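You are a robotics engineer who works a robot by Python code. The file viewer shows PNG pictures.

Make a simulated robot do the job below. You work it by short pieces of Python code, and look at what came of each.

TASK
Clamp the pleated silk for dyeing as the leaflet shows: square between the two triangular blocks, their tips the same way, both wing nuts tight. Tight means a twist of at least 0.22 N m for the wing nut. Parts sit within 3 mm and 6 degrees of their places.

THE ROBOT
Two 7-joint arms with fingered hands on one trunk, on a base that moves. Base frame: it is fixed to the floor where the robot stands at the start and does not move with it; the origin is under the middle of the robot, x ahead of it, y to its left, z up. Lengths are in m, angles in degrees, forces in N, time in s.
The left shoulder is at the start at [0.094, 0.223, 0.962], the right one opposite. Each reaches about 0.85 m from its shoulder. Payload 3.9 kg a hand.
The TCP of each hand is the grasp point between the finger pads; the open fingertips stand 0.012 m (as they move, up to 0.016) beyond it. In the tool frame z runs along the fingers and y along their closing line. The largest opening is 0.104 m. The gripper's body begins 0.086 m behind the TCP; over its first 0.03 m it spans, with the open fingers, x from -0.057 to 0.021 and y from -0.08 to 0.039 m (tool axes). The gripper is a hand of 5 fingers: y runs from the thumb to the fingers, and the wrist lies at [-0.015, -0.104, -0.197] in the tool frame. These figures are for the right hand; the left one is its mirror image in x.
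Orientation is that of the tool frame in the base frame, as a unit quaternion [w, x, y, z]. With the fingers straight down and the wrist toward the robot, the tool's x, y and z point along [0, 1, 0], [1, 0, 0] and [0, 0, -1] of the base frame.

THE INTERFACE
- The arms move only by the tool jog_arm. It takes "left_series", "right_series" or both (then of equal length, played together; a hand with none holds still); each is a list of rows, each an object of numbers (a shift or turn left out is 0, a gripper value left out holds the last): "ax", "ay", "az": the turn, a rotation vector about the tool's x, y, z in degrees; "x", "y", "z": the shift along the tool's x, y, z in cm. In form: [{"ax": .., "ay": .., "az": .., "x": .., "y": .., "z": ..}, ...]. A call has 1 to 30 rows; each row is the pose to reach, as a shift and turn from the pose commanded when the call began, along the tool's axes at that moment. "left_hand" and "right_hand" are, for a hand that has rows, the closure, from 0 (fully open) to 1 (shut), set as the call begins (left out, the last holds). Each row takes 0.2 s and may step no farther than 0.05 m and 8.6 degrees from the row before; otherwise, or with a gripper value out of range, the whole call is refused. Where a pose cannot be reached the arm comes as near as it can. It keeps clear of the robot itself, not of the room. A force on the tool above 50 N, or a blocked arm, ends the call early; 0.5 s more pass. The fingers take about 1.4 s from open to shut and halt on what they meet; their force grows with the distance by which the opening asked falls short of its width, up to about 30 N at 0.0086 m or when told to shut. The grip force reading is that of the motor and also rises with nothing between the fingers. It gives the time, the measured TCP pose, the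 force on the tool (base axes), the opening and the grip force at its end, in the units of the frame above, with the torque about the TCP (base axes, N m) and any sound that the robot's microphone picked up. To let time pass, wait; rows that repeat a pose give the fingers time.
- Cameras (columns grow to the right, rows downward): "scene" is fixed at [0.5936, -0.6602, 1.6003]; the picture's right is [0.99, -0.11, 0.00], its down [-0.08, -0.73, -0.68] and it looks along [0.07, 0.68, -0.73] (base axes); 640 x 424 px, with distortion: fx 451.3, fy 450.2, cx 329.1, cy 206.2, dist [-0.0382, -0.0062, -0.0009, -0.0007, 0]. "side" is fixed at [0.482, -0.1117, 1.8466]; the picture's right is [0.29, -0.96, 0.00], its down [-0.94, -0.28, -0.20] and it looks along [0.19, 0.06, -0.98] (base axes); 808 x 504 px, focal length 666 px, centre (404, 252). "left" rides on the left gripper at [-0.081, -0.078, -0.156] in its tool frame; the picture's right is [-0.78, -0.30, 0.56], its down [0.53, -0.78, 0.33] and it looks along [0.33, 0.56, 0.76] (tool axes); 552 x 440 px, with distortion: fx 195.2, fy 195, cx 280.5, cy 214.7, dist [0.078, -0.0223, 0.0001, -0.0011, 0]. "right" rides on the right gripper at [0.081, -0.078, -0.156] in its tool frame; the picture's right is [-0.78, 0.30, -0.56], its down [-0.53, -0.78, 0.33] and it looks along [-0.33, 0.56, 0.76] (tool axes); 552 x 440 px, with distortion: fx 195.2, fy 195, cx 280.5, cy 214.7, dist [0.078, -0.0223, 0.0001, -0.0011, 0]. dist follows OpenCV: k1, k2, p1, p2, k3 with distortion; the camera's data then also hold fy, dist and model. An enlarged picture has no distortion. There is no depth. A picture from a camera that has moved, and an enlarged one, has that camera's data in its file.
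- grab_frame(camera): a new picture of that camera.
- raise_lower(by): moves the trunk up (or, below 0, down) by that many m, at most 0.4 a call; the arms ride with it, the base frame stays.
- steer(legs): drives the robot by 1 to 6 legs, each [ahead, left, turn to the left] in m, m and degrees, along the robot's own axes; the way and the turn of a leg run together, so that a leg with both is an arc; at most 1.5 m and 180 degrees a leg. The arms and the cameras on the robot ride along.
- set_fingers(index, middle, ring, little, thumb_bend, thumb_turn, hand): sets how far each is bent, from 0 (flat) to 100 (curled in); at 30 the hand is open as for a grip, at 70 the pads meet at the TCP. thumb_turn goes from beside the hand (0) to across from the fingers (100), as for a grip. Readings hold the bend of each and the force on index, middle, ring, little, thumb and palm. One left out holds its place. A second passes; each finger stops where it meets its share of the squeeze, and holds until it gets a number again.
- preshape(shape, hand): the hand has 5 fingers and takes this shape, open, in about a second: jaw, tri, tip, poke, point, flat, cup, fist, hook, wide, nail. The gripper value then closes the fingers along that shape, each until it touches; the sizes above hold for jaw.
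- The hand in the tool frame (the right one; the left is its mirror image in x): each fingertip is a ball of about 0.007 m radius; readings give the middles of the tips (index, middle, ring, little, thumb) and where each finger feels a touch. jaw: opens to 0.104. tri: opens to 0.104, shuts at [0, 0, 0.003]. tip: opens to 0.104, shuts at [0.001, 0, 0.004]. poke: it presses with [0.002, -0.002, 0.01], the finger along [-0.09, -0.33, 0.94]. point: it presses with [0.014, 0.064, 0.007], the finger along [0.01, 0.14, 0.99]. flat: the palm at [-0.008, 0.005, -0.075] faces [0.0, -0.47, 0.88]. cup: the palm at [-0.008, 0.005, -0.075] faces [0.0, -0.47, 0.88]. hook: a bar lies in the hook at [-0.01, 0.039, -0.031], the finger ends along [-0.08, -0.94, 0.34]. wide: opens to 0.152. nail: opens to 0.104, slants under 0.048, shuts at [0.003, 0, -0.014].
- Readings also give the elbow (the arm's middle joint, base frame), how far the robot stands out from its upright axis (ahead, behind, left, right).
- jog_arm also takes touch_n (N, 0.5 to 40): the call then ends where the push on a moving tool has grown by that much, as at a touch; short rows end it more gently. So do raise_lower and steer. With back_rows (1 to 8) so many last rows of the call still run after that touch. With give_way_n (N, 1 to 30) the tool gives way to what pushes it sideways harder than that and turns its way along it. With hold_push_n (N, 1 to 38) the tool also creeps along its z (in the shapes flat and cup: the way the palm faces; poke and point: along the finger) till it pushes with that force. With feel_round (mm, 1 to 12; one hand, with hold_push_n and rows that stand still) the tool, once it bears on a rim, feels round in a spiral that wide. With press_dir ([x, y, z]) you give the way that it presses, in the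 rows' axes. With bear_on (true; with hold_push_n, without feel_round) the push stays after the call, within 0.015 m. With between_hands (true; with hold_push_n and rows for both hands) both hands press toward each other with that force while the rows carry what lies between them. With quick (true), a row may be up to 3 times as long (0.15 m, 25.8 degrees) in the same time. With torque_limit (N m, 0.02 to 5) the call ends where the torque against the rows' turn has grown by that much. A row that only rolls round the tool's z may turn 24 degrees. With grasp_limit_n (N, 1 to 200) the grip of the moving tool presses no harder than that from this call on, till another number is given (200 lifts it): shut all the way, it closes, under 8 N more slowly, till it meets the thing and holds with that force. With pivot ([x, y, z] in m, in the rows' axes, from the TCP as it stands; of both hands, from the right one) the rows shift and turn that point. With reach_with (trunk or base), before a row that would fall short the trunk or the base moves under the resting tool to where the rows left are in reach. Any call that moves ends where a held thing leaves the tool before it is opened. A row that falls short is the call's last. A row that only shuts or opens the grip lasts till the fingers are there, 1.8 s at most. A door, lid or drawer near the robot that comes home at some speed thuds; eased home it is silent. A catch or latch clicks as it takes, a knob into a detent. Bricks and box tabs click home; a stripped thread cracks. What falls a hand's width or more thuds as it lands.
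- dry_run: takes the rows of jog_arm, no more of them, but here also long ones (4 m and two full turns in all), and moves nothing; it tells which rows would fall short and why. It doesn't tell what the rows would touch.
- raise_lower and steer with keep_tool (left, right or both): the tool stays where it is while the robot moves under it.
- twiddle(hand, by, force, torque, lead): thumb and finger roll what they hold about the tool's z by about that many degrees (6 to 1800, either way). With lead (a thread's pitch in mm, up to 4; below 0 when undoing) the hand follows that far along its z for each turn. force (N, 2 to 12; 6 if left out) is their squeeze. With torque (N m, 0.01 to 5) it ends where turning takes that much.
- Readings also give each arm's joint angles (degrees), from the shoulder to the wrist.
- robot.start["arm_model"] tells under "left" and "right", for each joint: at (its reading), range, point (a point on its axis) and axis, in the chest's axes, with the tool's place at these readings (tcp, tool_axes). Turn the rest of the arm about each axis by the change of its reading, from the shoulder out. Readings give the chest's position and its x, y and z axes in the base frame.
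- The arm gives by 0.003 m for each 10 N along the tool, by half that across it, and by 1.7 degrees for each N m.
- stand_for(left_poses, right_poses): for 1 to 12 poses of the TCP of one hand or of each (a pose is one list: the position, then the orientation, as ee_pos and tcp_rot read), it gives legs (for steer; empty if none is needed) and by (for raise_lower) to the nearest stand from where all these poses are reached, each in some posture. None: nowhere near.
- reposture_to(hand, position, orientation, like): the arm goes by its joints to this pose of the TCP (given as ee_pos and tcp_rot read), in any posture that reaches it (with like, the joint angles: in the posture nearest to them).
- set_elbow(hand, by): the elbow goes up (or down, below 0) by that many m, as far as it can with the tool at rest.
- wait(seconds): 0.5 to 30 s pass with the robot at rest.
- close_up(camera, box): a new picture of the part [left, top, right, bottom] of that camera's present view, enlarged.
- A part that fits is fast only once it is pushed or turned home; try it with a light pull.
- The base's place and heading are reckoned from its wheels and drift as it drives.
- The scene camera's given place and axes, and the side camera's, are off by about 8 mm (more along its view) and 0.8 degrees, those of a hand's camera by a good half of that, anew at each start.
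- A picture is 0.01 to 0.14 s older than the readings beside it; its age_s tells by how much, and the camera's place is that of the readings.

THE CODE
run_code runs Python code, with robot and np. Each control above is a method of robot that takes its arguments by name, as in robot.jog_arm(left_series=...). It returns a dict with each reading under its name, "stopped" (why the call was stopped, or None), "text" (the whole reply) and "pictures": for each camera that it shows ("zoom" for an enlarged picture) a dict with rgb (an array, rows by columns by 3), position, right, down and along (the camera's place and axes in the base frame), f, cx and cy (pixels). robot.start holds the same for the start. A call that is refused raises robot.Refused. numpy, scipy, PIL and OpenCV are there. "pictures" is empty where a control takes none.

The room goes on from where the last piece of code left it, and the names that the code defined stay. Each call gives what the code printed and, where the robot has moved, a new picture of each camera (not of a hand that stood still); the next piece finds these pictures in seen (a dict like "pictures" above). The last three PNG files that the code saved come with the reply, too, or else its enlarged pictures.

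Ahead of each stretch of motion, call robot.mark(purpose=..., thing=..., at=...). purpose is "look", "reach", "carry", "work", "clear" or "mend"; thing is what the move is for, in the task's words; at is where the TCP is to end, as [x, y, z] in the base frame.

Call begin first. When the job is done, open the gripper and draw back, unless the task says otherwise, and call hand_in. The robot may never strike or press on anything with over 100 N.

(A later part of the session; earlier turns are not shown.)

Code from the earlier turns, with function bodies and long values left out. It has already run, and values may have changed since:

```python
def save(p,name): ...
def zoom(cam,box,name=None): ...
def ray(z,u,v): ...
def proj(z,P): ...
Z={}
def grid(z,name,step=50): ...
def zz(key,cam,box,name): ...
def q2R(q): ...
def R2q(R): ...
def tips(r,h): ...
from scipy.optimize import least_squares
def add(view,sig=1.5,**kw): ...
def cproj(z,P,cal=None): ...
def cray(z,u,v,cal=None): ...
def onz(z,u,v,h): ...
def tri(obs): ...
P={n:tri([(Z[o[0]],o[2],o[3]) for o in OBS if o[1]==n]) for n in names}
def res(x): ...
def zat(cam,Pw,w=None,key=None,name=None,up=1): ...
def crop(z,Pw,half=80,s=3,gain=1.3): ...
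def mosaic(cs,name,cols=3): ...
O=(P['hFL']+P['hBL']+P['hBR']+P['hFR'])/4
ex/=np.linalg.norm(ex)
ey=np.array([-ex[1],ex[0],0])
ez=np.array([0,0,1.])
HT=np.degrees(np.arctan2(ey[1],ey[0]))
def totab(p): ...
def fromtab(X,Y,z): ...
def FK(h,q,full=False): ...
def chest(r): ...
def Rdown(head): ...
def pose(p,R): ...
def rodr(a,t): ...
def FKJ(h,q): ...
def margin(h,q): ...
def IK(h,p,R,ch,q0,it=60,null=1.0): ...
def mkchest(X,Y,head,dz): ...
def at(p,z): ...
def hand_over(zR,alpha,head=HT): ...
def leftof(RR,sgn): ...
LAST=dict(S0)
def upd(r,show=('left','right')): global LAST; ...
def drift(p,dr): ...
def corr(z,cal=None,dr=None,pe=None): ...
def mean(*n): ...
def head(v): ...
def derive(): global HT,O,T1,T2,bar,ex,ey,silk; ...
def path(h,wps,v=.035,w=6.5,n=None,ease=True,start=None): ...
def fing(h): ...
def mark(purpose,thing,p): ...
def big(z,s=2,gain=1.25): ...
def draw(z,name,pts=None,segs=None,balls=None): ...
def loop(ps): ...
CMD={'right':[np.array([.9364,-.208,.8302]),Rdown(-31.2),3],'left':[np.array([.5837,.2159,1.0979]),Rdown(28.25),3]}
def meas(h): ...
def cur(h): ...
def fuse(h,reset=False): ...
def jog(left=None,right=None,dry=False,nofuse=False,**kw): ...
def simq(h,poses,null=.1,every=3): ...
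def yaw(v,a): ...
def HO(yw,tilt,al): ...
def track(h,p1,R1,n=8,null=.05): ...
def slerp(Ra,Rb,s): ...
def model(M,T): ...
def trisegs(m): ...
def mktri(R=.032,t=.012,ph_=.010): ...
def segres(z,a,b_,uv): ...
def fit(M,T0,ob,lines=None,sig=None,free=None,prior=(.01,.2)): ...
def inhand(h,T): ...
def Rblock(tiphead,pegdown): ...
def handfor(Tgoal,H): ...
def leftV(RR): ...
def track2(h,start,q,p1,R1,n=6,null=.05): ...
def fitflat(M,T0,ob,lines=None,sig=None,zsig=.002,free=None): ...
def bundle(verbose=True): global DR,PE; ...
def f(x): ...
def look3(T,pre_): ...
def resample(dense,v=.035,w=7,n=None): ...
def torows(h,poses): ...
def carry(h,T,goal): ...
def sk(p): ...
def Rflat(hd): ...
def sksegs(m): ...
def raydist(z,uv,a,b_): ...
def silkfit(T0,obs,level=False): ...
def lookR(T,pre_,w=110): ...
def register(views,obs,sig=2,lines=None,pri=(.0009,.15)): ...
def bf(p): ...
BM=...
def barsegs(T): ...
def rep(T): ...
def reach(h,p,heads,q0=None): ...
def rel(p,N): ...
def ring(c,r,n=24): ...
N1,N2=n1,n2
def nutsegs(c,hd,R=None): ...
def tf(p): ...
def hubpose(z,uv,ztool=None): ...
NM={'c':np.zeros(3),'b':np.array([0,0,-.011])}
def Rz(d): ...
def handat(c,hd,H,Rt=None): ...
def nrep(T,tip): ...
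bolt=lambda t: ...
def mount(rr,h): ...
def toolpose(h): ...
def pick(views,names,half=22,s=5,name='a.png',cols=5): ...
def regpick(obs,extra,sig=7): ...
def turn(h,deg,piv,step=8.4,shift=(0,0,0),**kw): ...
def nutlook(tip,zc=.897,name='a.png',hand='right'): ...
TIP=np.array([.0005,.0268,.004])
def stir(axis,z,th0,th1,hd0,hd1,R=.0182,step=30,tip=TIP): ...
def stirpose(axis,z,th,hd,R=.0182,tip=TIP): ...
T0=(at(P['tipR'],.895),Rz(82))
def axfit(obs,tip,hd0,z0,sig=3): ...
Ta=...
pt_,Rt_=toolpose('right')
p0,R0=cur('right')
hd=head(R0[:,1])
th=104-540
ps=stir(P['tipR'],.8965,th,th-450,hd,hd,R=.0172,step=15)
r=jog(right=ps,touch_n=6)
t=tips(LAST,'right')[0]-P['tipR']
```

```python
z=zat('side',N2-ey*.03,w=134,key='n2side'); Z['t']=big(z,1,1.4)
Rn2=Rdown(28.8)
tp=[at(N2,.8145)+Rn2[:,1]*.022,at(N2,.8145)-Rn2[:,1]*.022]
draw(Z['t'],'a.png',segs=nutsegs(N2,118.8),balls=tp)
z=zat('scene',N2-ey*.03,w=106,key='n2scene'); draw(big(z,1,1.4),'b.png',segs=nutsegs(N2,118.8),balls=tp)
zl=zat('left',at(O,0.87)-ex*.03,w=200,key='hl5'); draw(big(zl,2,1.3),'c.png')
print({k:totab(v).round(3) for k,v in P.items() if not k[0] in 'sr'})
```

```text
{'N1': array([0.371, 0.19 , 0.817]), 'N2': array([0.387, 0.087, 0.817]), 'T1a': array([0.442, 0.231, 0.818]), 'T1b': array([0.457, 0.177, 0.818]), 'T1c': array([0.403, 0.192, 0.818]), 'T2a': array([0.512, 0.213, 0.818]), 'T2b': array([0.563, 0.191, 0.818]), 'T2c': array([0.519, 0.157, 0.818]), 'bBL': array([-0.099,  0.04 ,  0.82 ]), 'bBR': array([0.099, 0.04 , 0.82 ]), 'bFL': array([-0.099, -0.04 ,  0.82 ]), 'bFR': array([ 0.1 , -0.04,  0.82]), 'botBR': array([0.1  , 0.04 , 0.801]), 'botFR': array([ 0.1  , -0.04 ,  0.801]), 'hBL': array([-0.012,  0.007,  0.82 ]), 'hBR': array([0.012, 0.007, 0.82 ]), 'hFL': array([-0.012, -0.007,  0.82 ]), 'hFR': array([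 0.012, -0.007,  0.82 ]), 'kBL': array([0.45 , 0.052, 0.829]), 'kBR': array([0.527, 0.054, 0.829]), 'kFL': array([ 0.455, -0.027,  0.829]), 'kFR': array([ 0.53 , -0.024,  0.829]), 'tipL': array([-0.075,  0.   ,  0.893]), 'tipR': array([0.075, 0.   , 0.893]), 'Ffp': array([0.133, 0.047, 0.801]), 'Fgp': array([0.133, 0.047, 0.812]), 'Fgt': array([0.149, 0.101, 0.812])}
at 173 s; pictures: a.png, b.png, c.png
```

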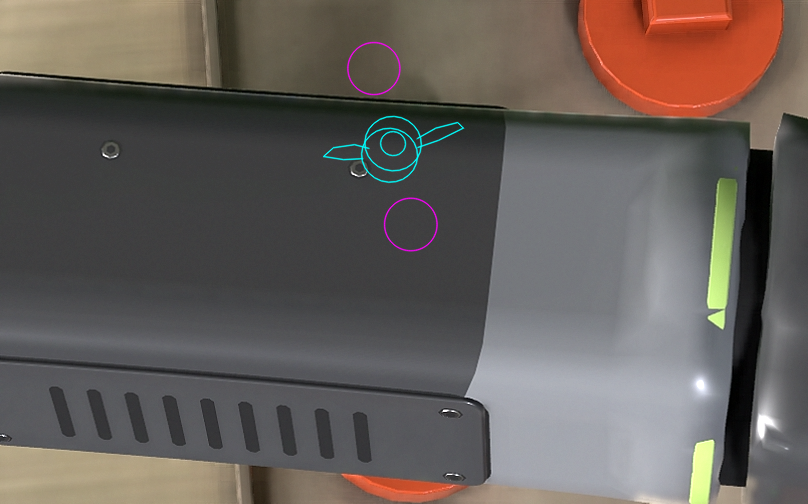

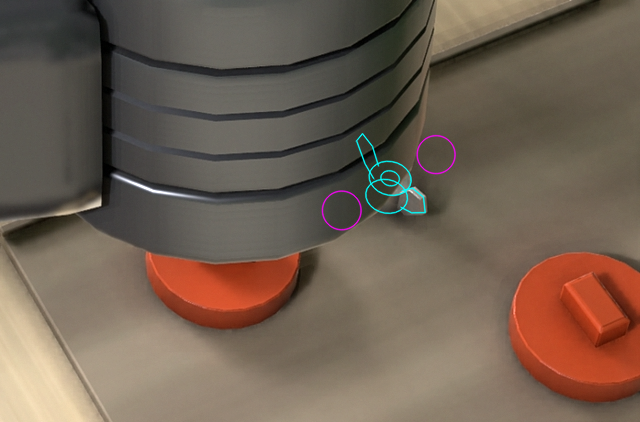

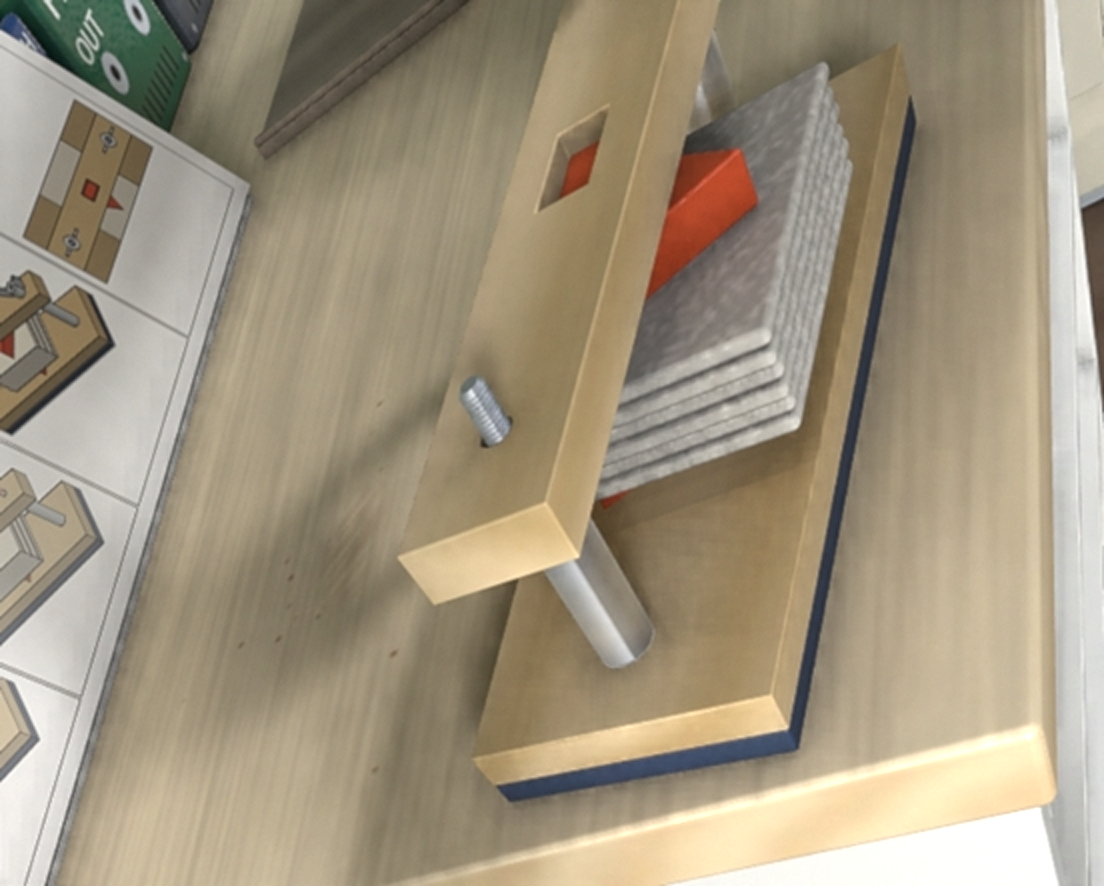

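```python
p0,R0=cur('right')
p0=p0-np.array(LAST['right_force'])*np.array([.00015,.00015,.0003]); CMD['right'][0]=p0
hov=at(N2+Rn2[:,1]*.0005,0.840)
wp=[(p0+ex*.006+[0,0,.012],R0),(at(p0+ex*.025,0.935),Rdown(106)),(fromtab(0.30,0.065,0.915),Rdown(48)),(at(hov,.868),Rdown(30)),(hov,Rn2)]
ps=path('right',wp,v=.04,w=7.5); print(len(ps))
for p,R in ps: print(totab(p).round(3),round(head(R[:,1]),1))
d=robot.dry_run(right_series=torows('right',ps)); print(d['text'])
if d['text'].startswith('every row'):
    mark('reach','wing nut',at(N2,0.8185))
    r=jog(right=ps,right_hand=0.755); fing('right'); print(r.get('right_touch'))
    z=zat('right',N2,w=92,key='na'); Z['nab']=big(z,2,1.6); draw(Z['nab'],'a.png',segs=nutsegs(N2,118.8),balls=tips(LAST,'right')[[0,4]])
    s1=zat('scene',at(O,0.86),w=106,key='st_s3'); s2=zat('side',at(O,0.86),w=170,key='st_d3')
    Z['st_s3b']=big(s1,2,1.3); Z['st_d3b']=big(s2,2,1.3); draw(Z['st_s3b'],'b.png'); draw(Z['st_d3b'],'c.png')
```

```text
15
[ 0.118 -0.015  0.914] 110.8
[ 0.135 -0.014  0.935] 105.9
[ 0.157 -0.01   0.935] 99.0
[ 0.176 -0.002  0.934] 92.0
[0.194 0.007 0.932] 85.0
[0.212 0.018 0.93 ] 78.0
[0.23  0.029 0.928] 71.0
[0.249 0.04  0.925] 64.0
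[0.269 0.052 0.921] 57.1
[0.292 0.062 0.916] 50.1
[0.322 0.072 0.909] 43.1
[0.356 0.08  0.897] 36.7
[0.385 0.087 0.875] 30.9
[0.387 0.087 0.851] 29.1
[0.387 0.087 0.84 ] 28.8
every row is in reach
right fingertips at the last pose, as now bent (base frame): [[0.814, -0.096, 0.838], [0.792, -0.119, 0.888], [0.798, -0.134, 0.897], [0.802, -0.145, 0.903], [0.767, -0.123, 0.838]]
t 176.2 stopped: None
  right p [0.7916, -0.1097, 0.8409] head 29.2 z [ 0.001  0.002 -1.   ] F [-0.1, 0.3, -0.1] T [-0.03, -0.01, 0.01] gap 0.026 grip 0.0 q [94.9, 61.2, -108.1, 112.0, 48.1, -53.8, 67.1]
    right meas-cmd mm [1.1 0.2 0.9] deg [-0.1   0.06 -0.37]
   ["right joints allow a turn about the tool's z of: [130.0, -30.0]"]
right tips [[0.001, 0.0193, 0.0035], [-0.0085, -0.0038, -0.0467], [-0.0244, -0.0072, -0.0562], [-0.0358, -0.0078, -0.0615], [0.0001, -0.0202, 0.0033]] bend [60.0, 93.0, 95.0, 96.0, 60.0, 100.0] forces [0.0, 0.0, 0.1, 0.1, 0.0, 0.0]
None
at 176 s; pictures: scene, right, side, a.png, b.png, c.png
```

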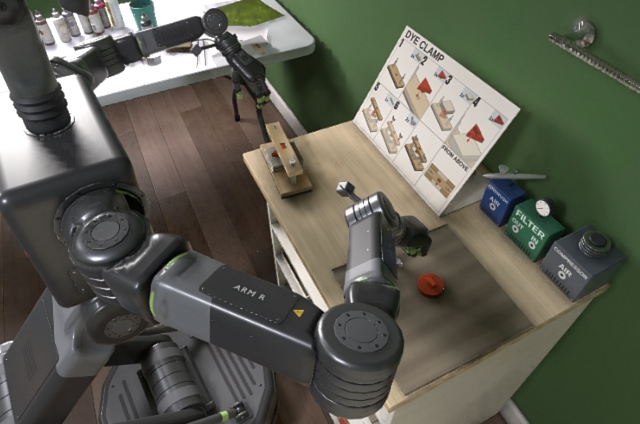

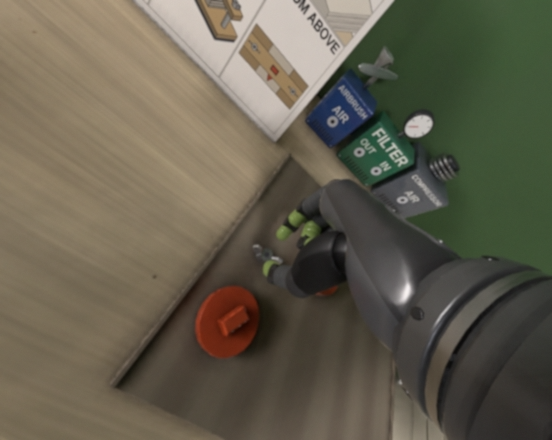

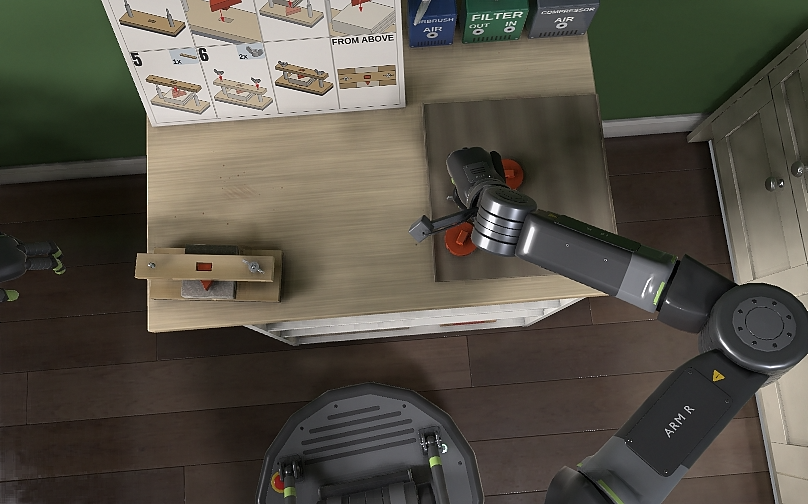

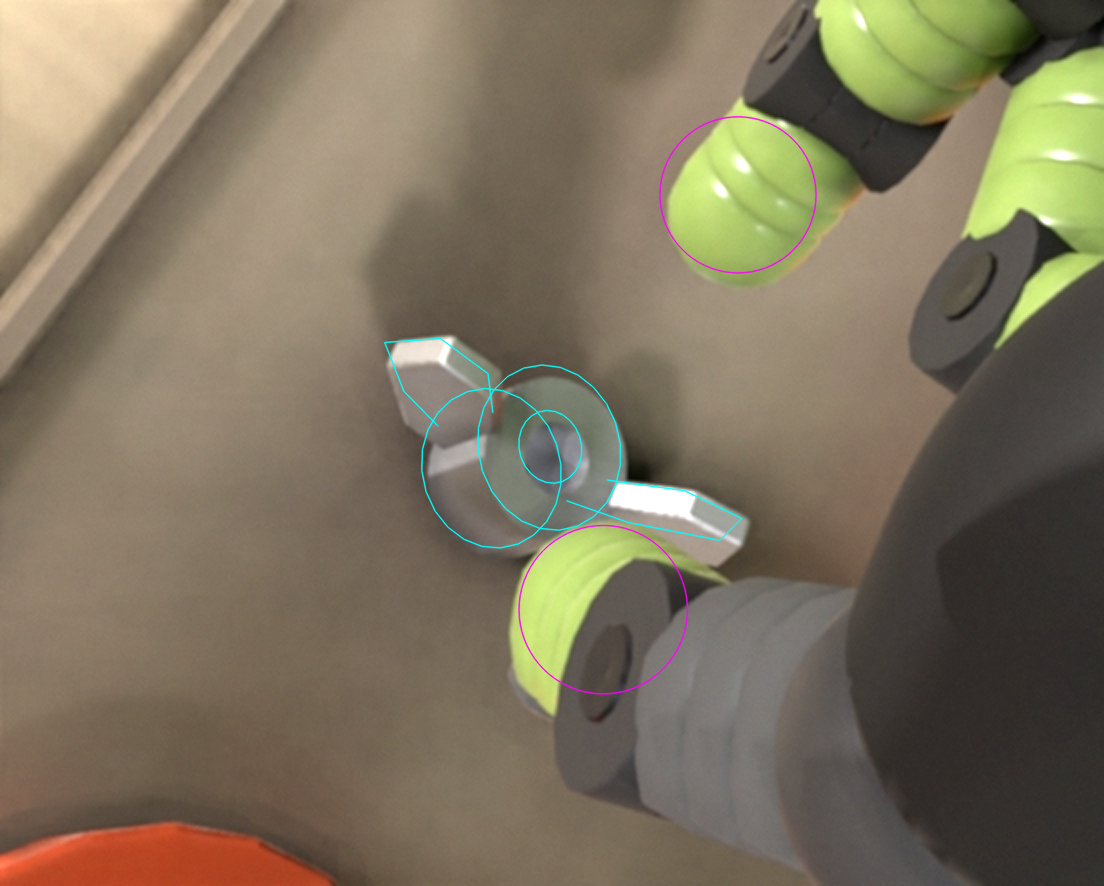

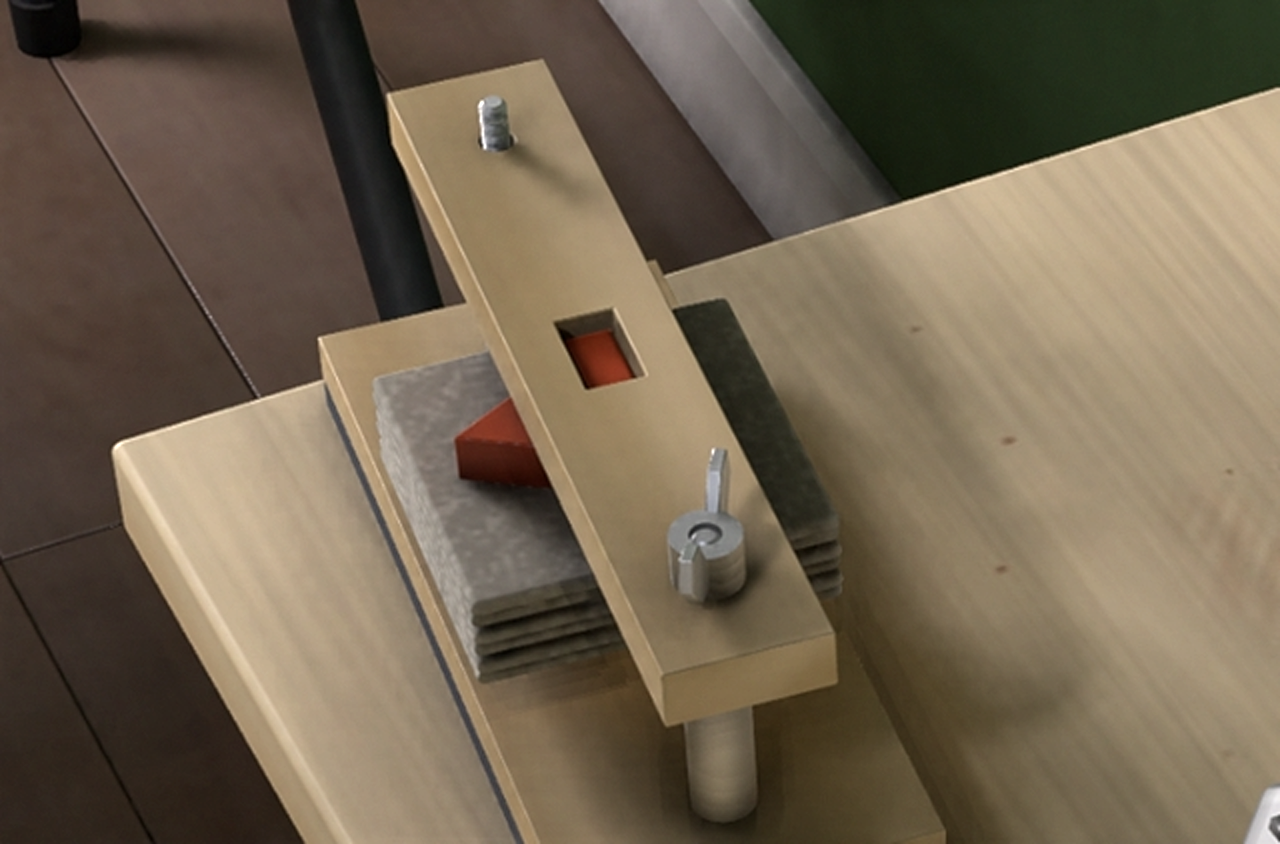

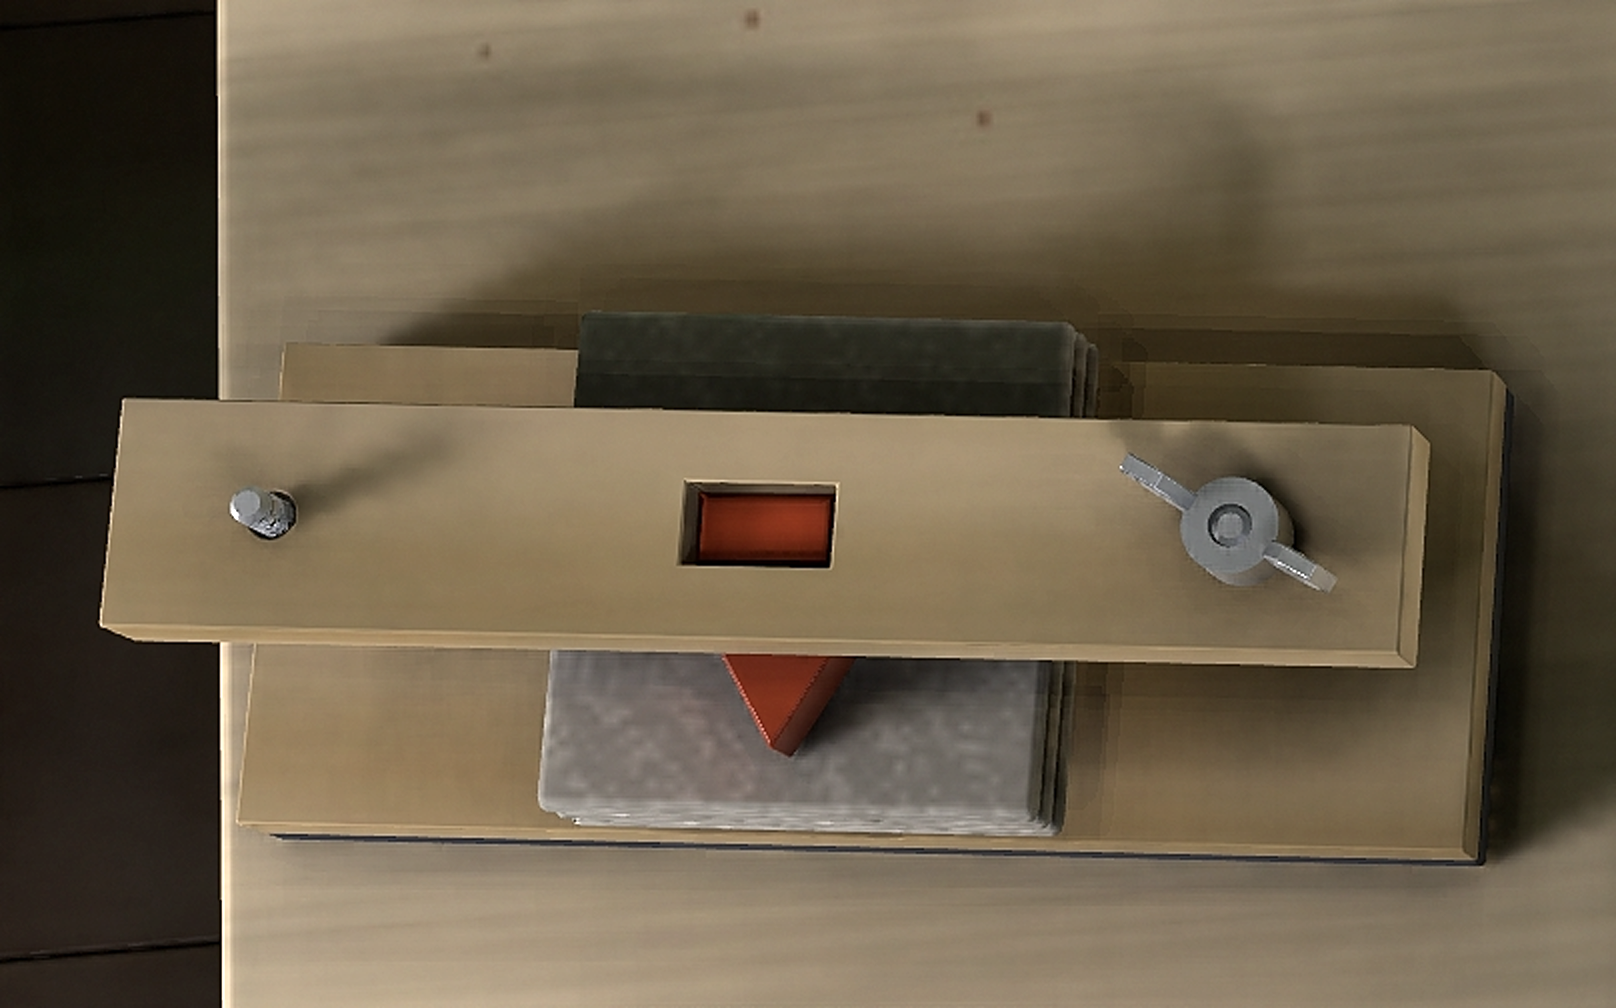

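```python
P0={k:P[k].copy() for k in ('bBL','bBR','bFR','bFL','tipL','tipR')}
Rt0=np.stack([ex,ey,ez],1); BD={k:Rt0.T@(v-O) for k,v in P0.items()}
Tbd=fit(BD,(O,Rt0),{'st_d3b':{'bBL':(286,343),'bBR':(1491,371),'bFR':(1464,851),'bFL':(238,823),'tipL':(248,504),'tipR':(1229,524)},'st_s3b':{'bFL':(318,339),'bBL':(654,260),'bBR':(945,834),'tipL':(492,103),'tipR':(705,533)}},prior=(.02,.3))
def setboard(T):
    global bdx,bdy
    hd=head(T[1][:,1]); Tf=(at(T[0],O[2]),Rz(hd-90))
    for k,v in model(BD,Tf).items(): P[k]=v
    bdx,bdy=Tf[1][:,0],Tf[1][:,1]; print('board',totab(Tf[0]).round(4),'turned %.2f'%(hd-HT),'tipL',totab(P['tipL']).round(4),'tipR',totab(P['tipR']).round(4))
setboard(Tbd)
Tseat=fit(BM,(at(Tbd[0],.882),Rz(head(-bdx))),{'st_s3b':{'FR':(388,94),'FL':(542,59),'BL':(834,631),'BR':(662,675),'BR_':(668,727),'BL_':(837,682)},
 'st_d3b':{'FL':(123,398),'FR':(100,625),'FR_':(133,641),'BL':(1412,425),'BR':(1399,653),'BR_':(1416,667),'BL_':(1429,440)}}); rep(Tseat)
for k,v in model(BM,Tseat).items(): P['s'+k]=v
TR=axfit({'st_d3b':{'c':(1229,524),'po':(1126,463),'mo':(1320,576),'ml':(1333,584)},'st_s3b':{'c':(705,533),'po':(719,450)}},P['tipR'],80,.8925,sig=2)
pt_,Rt_=toolpose('right'); nh=onz(Z['nab'],555,458,0.8167); print('tool',pt_,cur('right')[0],'nut in tool',Rt_.T@(nh-pt_)*1000,'nut-N2',Rt_.T@(nh-N2)*1000)
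# where the real fingertips lie in this picture
for uv,zz in (((748,205),.0038),((598,612),.0033)):
    p,d=cray(Z['nab'],*uv); p=Rt_.T@(p-pt_); d=Rt_.T@d; print('tip',(p+d*(zz-p[2])/d[2])*1000)
```

```text
fit d mm [-7.66 -1.21  0.01] deg [-0.12  0.   -6.02] sd [0.13 0.22 0.36] [0.16 0.11 0.07] offs [] rms 0.59 max 1.9
board [-0.0017 -0.0076  0.8199] turned -6.02 tipL [-0.076   0.0003  0.8927] tipR [ 0.0728 -0.0154  0.8926]
fit d mm [ 0.42  0.37 -0.07] deg [-0.34  0.26  0.03] sd [0.11 0.18 0.32] [0.5  0.11 0.06] offs [] rms 0.47 max 1.1
hF_ X -0.44 Y 0.56 Z -25.07
hB_ X 0.01 Y 0.62 Z -24.36
normal -0.29 -0.31
hub top z 0.8926 (-0.01 over tip), wings 76.9 res [ 0.8  0.9 -0.3 -0.6 -3.2 -2.5  0.9  0.9 -0.4  1.2 -0.5 -0.2]
tool [ 0.7916 -0.1111  0.8393] [ 0.7911 -0.1098  0.8404] nut in tool [ 0.7184 -1.55   22.6324] nut-N2 [-0.9847 -0.6454  0.2418]
tip [ 0.0611 20.7653  3.8   ]
tip [  0.9097 -19.3533   3.3   ]
at 176 s; pictures: none, as the robot has not moved
```

```python
p0,R0=cur('right'); g=p0+R0@np.array([-.0002,-.0015,0])
zs=[.836,.831,.826,.8225,.820,.8185,.8172,.816]
ps=[(at(p0+(g-p0)*min(1,(i+1)/2),z),R0) for i,z in enumerate(zs)]
r=jog(right=ps,touch_n=1.8); fing('right'); print(r.get('right_touch'))
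z=zat('right',N2,w=92,key='na'); Z['nab']=big(z,2,1.7); draw(Z['nab'],'a.png')
z=zat('scene',N2,w=106,key='ns'); Z['nsc']=crop(z,N2,half=130,s=3,gain=1.5); draw(Z['nsc'],'b.png')
```

```text
t 178.6 stopped: stopped in row 8 (right hand): the force on the tool changed by as much as was asked; the commanded pose now lies on the row's line, as far along as the tool got
  right p [0.7918, -0.11, 0.8183] head 29.1 z [ 0.003  0.001 -1.   ] F [-1.2, 0.1, 1.3] T [0.0, -0.01, 0.01] gap 0.0265 grip 0.0 q [94.2, 60.5, -110.7, 111.2, 45.0, -51.5, 69.8]
   ["right joints allow a turn about the tool's z of: [130.0, -30.0]", "stopped in row 8 (right hand): the force on the tool changed by as much as was asked; the commanded pose now lies on the row's line, as far along as the tool got"]
right tips [[0.001, 0.0193, 0.0035], [-0.0085, -0.0038, -0.0467], [-0.0244, -0.0072, -0.0562], [-0.0358, -0.0078, -0.0615], [-0.0003, -0.0209, 0.0038]] bend [60.0, 93.0, 95.0, 96.0, 60.0, 100.0] forces [0.1, 0.1, 0.0, 0.1, 0.1, 0.0]
None
at 179 s; pictures: scene, right, side, a.png, b.png
```

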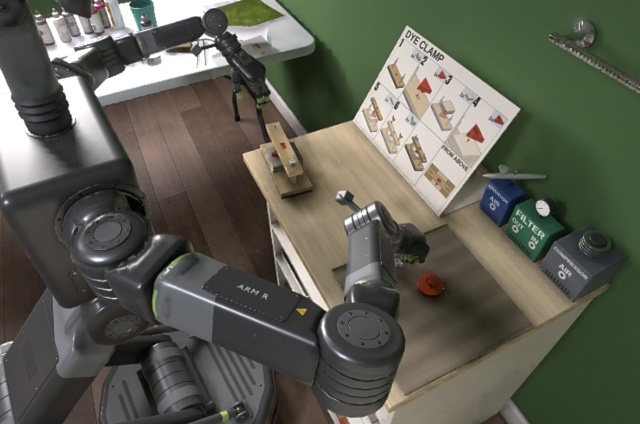

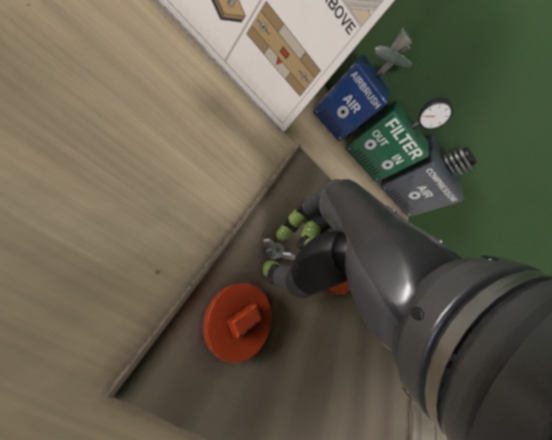

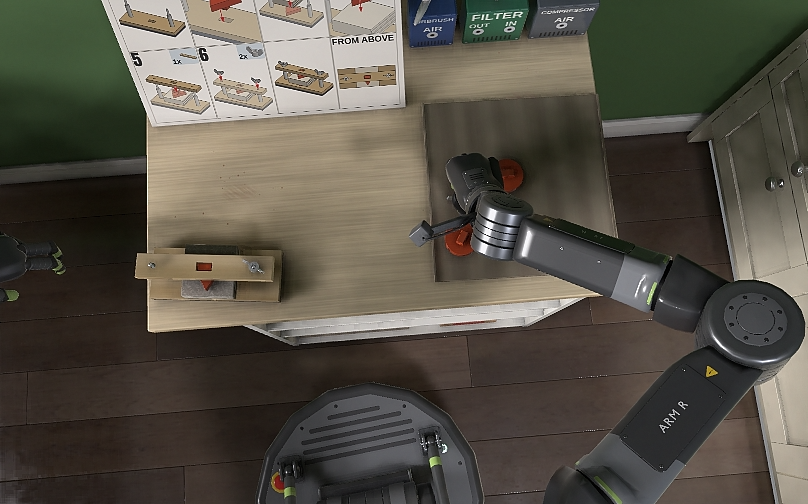

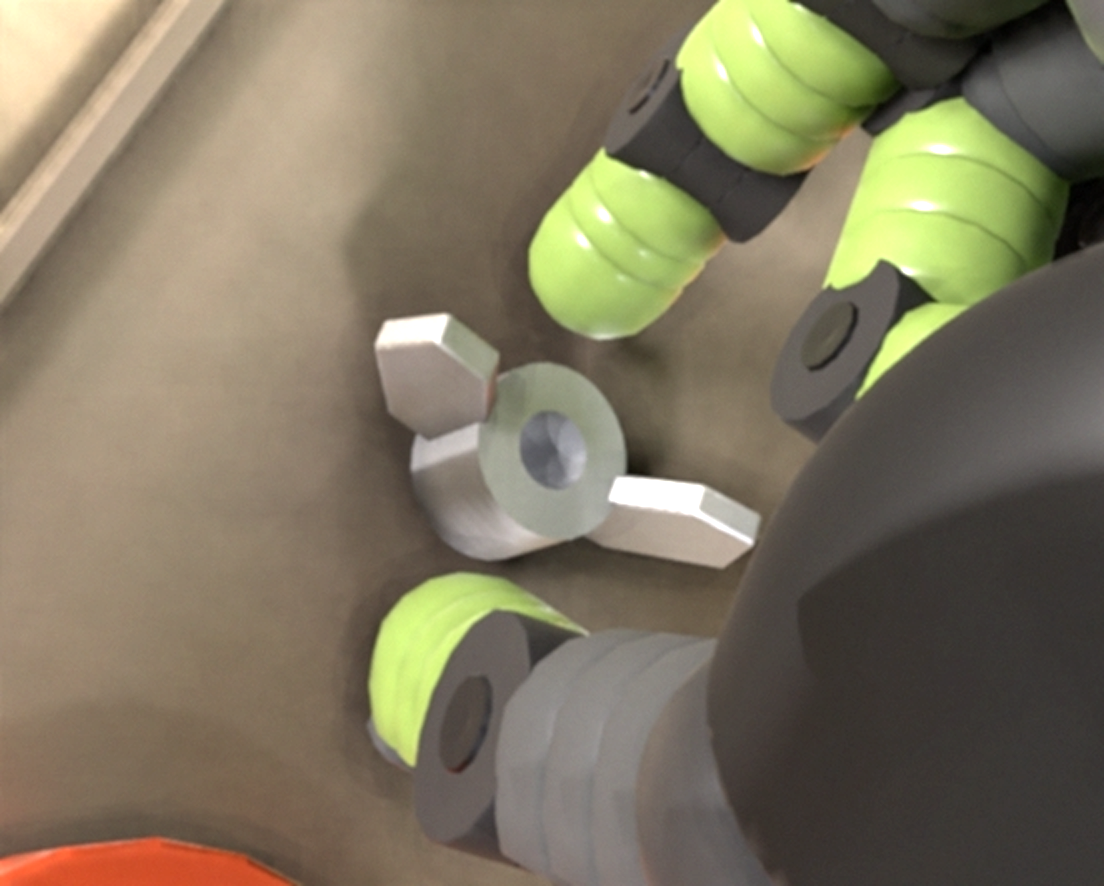

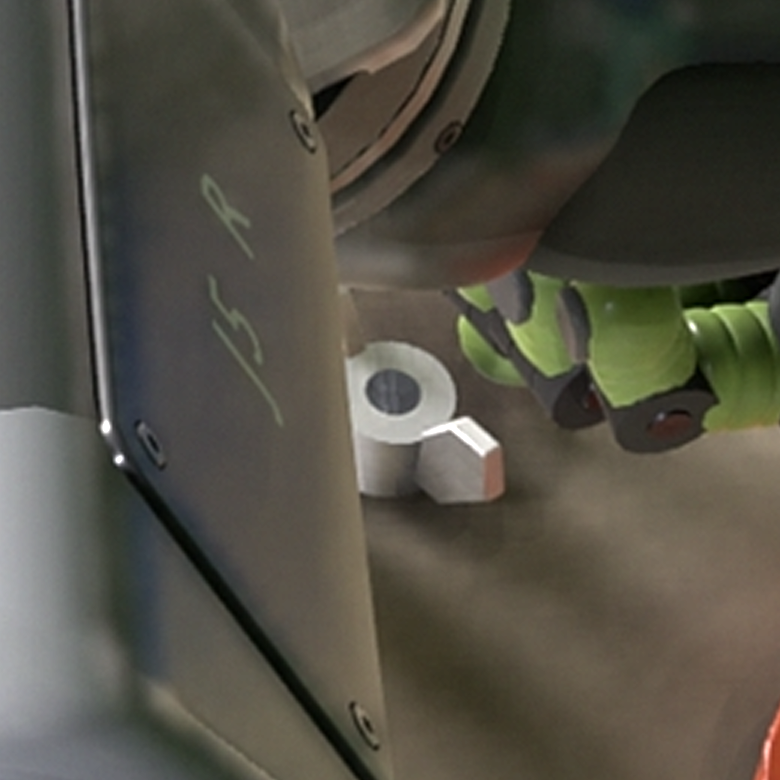

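```python
p0,R0=cur('right'); g=p0+R0@np.array([-.0011,0,0])
r=jog(right=[(g,R0)]*5,right_hand=1.0,grasp_limit_n=8); fing('right'); print(r.get('right_touch'))
z=zat('right',N2,w=92,key='na'); Z['nab']=big(z,2,1.7); draw(Z['nab'],'a.png')
z=zat('scene',N2,w=106,key='ns'); Z['nsc']=crop(z,N2,half=130,s=3,gain=1.5); draw(Z['nsc'],'b.png')
```

```text
t 180.0 stopped: None
  right p [0.7915, -0.1114, 0.8185] head 29.1 z [ 0.003 -0.002 -1.   ] F [0.1, 0.4, 0.1] T [0.0, 0.0, -0.02] gap 0.0126 grip 3.4 q [94.2, 60.7, -110.7, 111.1, 45.1, -51.3, 69.5]
    right meas-cmd mm [-0.8 -0.4  0.2] deg [ 0.04 -0.16 -0.  ]
   ["right joints allow a turn about the tool's z of: [130.0, -30.0]"]
right tips [[0.0012, 0.0118, 0.0033], [-0.0088, -0.0029, -0.0504], [-0.0245, -0.0072, -0.0589], [-0.0362, -0.0083, -0.0649], [-0.001, -0.0116, 0.0026]] bend [66.0, 95.0, 97.0, 98.0, 66.0, 100.0] forces [5.8, 0.1, 0.1, 0.0, 5.9, 0.1]
[[0.0023, 0.0069, 0.0031], None, None, None, [0.0022, -0.0066, 0.0026]]
at 180 s; pictures: scene, right, side, a.png, b.png
```

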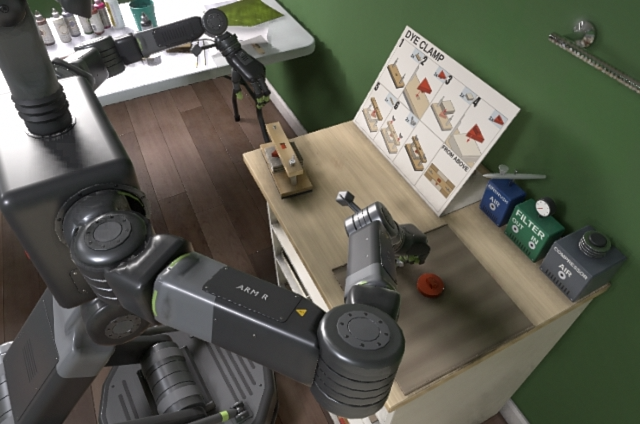

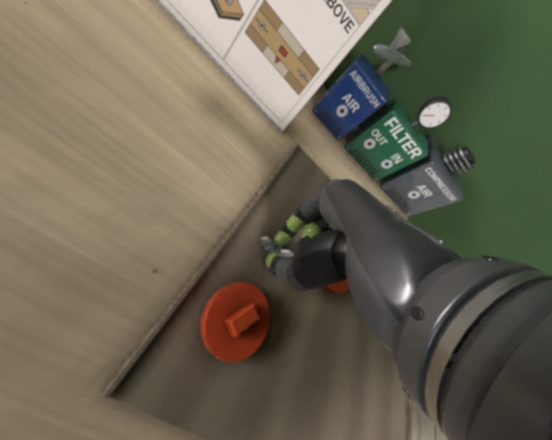

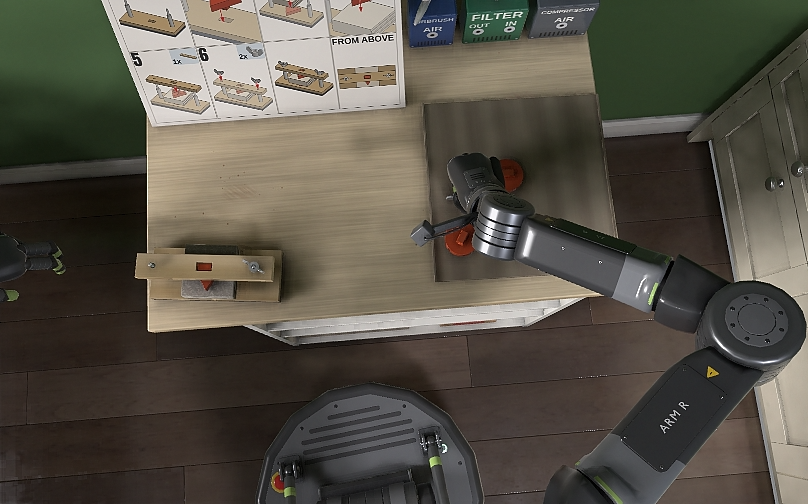

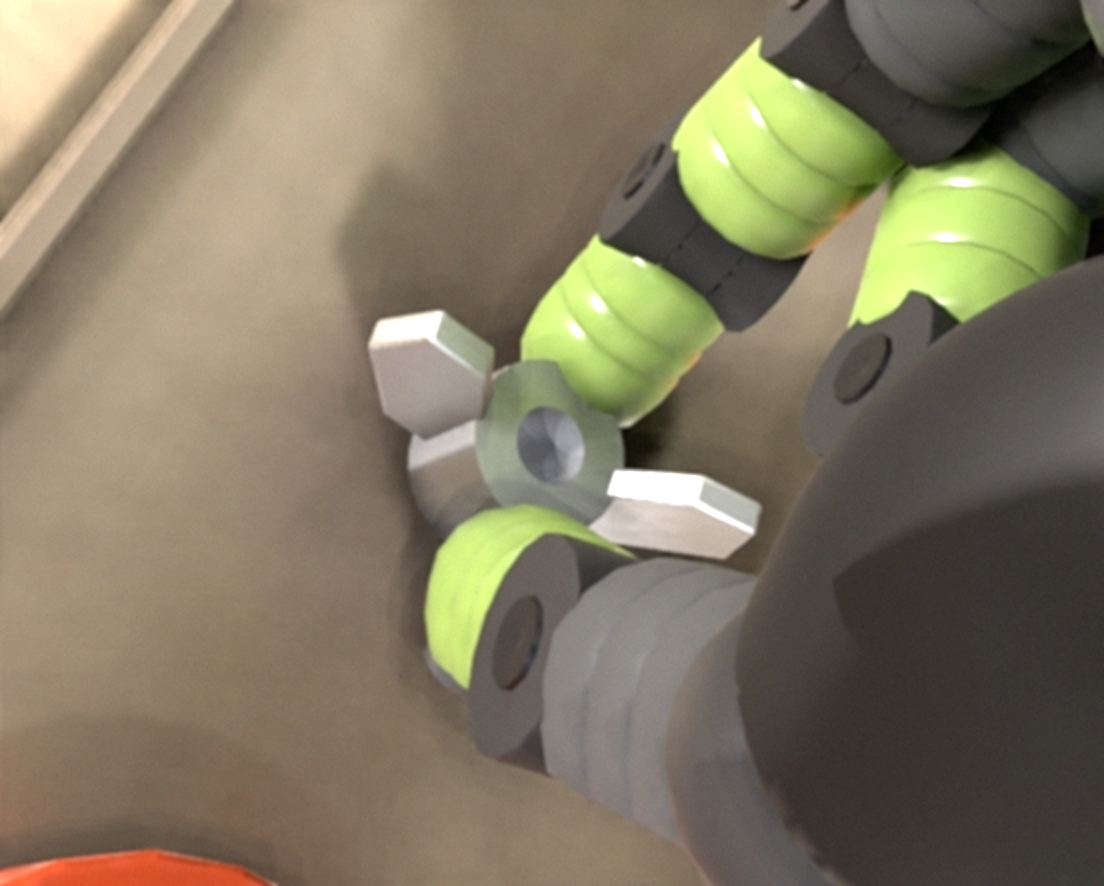

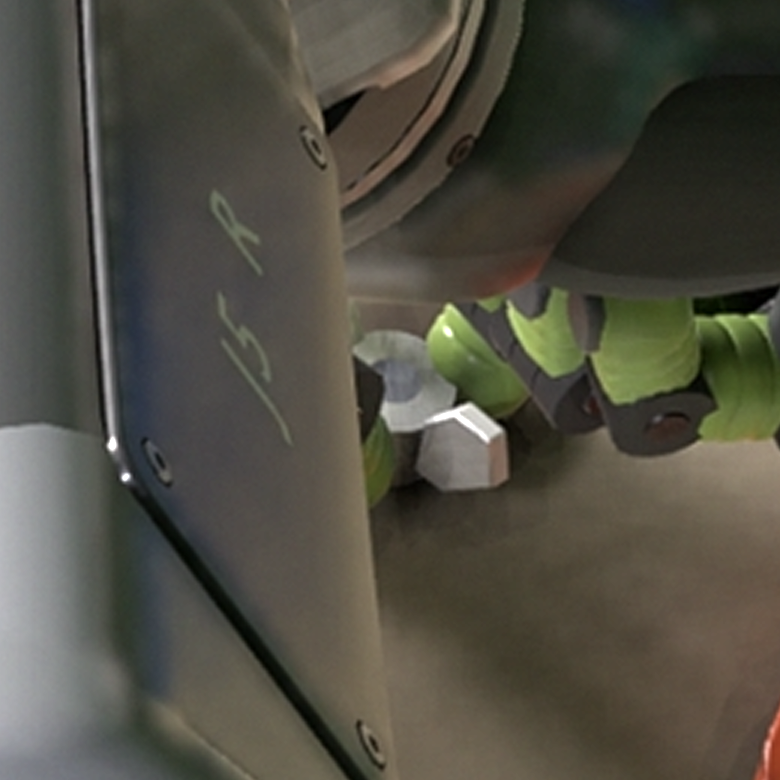

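```python
T0=(N2.copy(),Rz(118.8))
Tn=fit(NM,T0,{'nab':{'c':(551,444),'po':(438,324),'pl':(374,334),'pi':(490,360),'mi':(700,488),'mo':(758,519)},'nsc':{'c':(404,381),'mi':(462,409),'mo':(496,435),'ml':(500,484)}},free={'nab':.001},prior=(.002,.05),sig={'nab':2,'nsc':2.5})
pt_,Rt_=toolpose('right'); Hn=(Rt_.T@(Tn[0]-pt_),Rt_.T@Tn[1]); print(Hn[0]*1000,Hn[1].round(3))
p,d=cray(Z['nab'],551,444); p=Rt_.T@(p-pt_); d=Rt_.T@d; c=p+d*(.001-p[2])/d[2]; print('by hand view alone',c*1000); Hn=(c,Hn[1])
H0=140.
pg,Rg=handat(at(P['tipL'],0.8927+.011+.006),H0,Hn)
p0,R0=cur('right')
wp=[(at(p0,.85),R0),(fromtab(0.33,0.075,0.905),Rdown(44)),(fromtab(0.1,0.025,0.95),Rdown(98)),(fromtab(-0.055,0.003,0.94),Rdown(135)),(pg,Rg)]
ps=path('right',wp,v=.037,w=7); print(len(ps))
for p,R in ps: print(totab(p).round(3),round(head(R[:,1]),1))
simq('right',ps,every=5)
d=robot.dry_run(right_series=torows('right',ps)); print(d['text'])
low=[(at(pg,.896),Rg)]+[(at(pg,.896),Rdown(h)) for h in range(130,-11,-10)]
d2=robot.dry_run(right_series=torows('right',ps[::2]+low)); print(len(ps[::2]),d2['text'])
```

```text
fit d mm [0.58 0.96 0.51] deg [0.69 0.62 0.52] sd [0.3  0.57 0.86] [1.14 0.74 0.47] offs [0.3 1.  0.7] rms 0.85 max 2.9
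[ 4.0564  1.6357 -0.0997] [[ 1.    -0.003  0.009]
 [-0.004 -1.     0.013]
 [ 0.009 -0.014 -1.   ]]
by hand view alone [3.2444 1.1049 1.    ]
20
[0.389 0.088 0.834] 29.1
[0.385 0.087 0.863] 30.1
[0.361 0.082 0.888] 36.2
[0.335 0.076 0.903] 42.8
[0.308 0.07  0.913] 49.5
[0.28  0.064 0.922] 56.1
[0.252 0.057 0.93 ] 62.7
[0.223 0.051 0.936] 69.4
[0.194 0.044 0.942] 76.0
[0.166 0.038 0.946] 82.7
[0.137 0.032 0.949] 89.3
[0.109 0.027 0.95 ] 95.9
[0.081 0.022 0.95 ] 102.6
[0.053 0.017 0.949] 109.2
[0.025 0.012 0.948] 115.9
[-0.003  0.008  0.946] 122.5
[-0.03   0.004  0.944] 129.2
[-0.058  0.003  0.938] 135.8
[-0.071  0.003  0.92 ] 138.8
[-0.077  0.004  0.911] 140.0
   right 0 [  96.   61. -110.  111.   48.  -53.   68.] 0.0 elbow [ 0.65 -0.18  1.13]
   right 5 [ 104.   53. -104.  114.   69.  -52.   42.] 0.0 elbow [ 0.62 -0.15  1.16]
   right 10 [102.  33. -97. 102.  90. -49.   9.] 0.0 elbow [ 0.53 -0.09  1.17]
   right 15 [ 95.   8. -88.  75. 109. -60. -32.] 0.0 elbow [ 0.38 -0.06  1.13]
   right 19 [ 90. -13. -85.  44. 114. -71. -61.] 0.0 elbow [ 0.27 -0.09  1.1 ]
every row is in reach
right fingertips at the last pose, as now bent (base frame): [[0.533, 0.298, 0.909], [0.552, 0.296, 0.961], [0.564, 0.306, 0.971], [0.572, 0.314, 0.977], [0.552, 0.284, 0.908]]
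10 right hand would fall short: row 25, 26 (row 25: joint 2 at its end (1 is at the shoulder); short by 0.002 m and 6.0 degrees; no clear posture reaches the last pose from here; it does with the base 0.071 m ahead and 0.071 to the left; it does with the tool turned by [12.0, 9.0, 0.0] degrees about the base axes; with reach_with the robot looks for a place from which the rows are in reach)
right fingertips at the last pose, as now bent (base frame): [[0.555, 0.29, 0.894], [0.537, 0.283, 0.947], [0.532, 0.268, 0.956], [0.529, 0.257, 0.962], [0.531, 0.294, 0.894]]
at 180 s; pictures: scene, side
```

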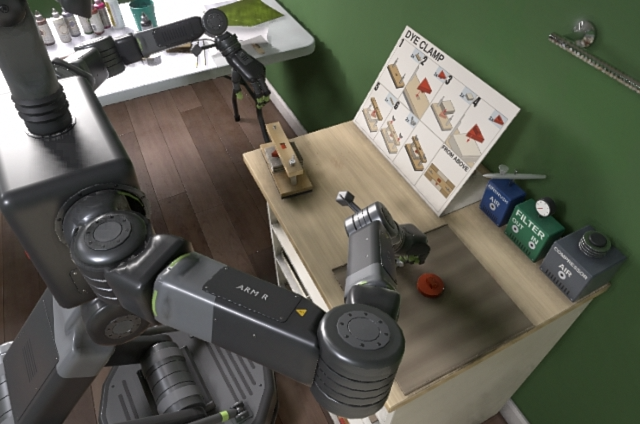

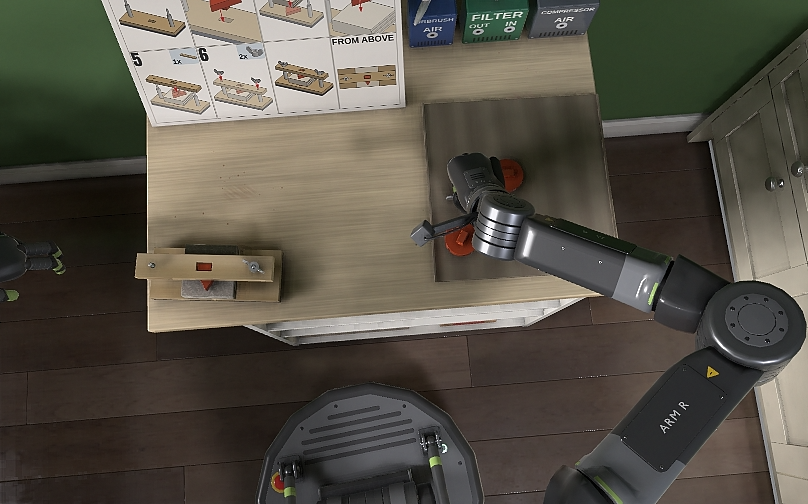

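```python
mark('carry','wing nut',at(P['tipL'],.897))
p0,R0=cur('right')
r=jog(right=[(p0+[0,0,d],R0) for d in (.004,.012,.02)]); fing('right'); print(r.get('right_touch'))
pt_,Rt_=toolpose('right')
z=zat('right',pt_,w=92,key='na'); Z['nab']=big(z,2,1.7); Tq=(pt_+Rt_@Hn[0],Rt_@Hn[1]); draw(Z['nab'],'a.png',segs=nutsegs(Tq[0],0,Tq[1]))
```

```text
t 181.0 stopped: None
  right p [0.7912, -0.1112, 0.8389] head 29.1 z [ 0.003  0.001 -1.   ] F [-0.1, 1.1, 0.4] T [-0.01, 0.0, -0.02] gap 0.0129 grip 4.0 q [96.4, 61.6, -109.6, 112.5, 48.1, -53.3, 67.4]
    right meas-cmd mm [-0.7 -0.   0.5] deg [-0.02  0.08  0.  ]
   ["right joints allow a turn about the tool's z of: [130.0, -30.0]"]
right tips [[0.0019, 0.0133, 0.0041], [-0.0074, -0.0036, -0.0554], [-0.0249, -0.0055, -0.0616], [-0.0359, -0.0061, -0.0677], [0.0007, -0.0123, 0.0027]] bend [66.0, 98.0, 100.0, 100.0, 66.0, 100.0] forces [3.0, 0.0, 0.0, 0.0, 2.8, 0.0]
[[0.0022, 0.0081, 0.0028], None, None, None, [0.002, -0.0071, 0.0033]]
at 181 s; pictures: scene, right, side, a.png
```

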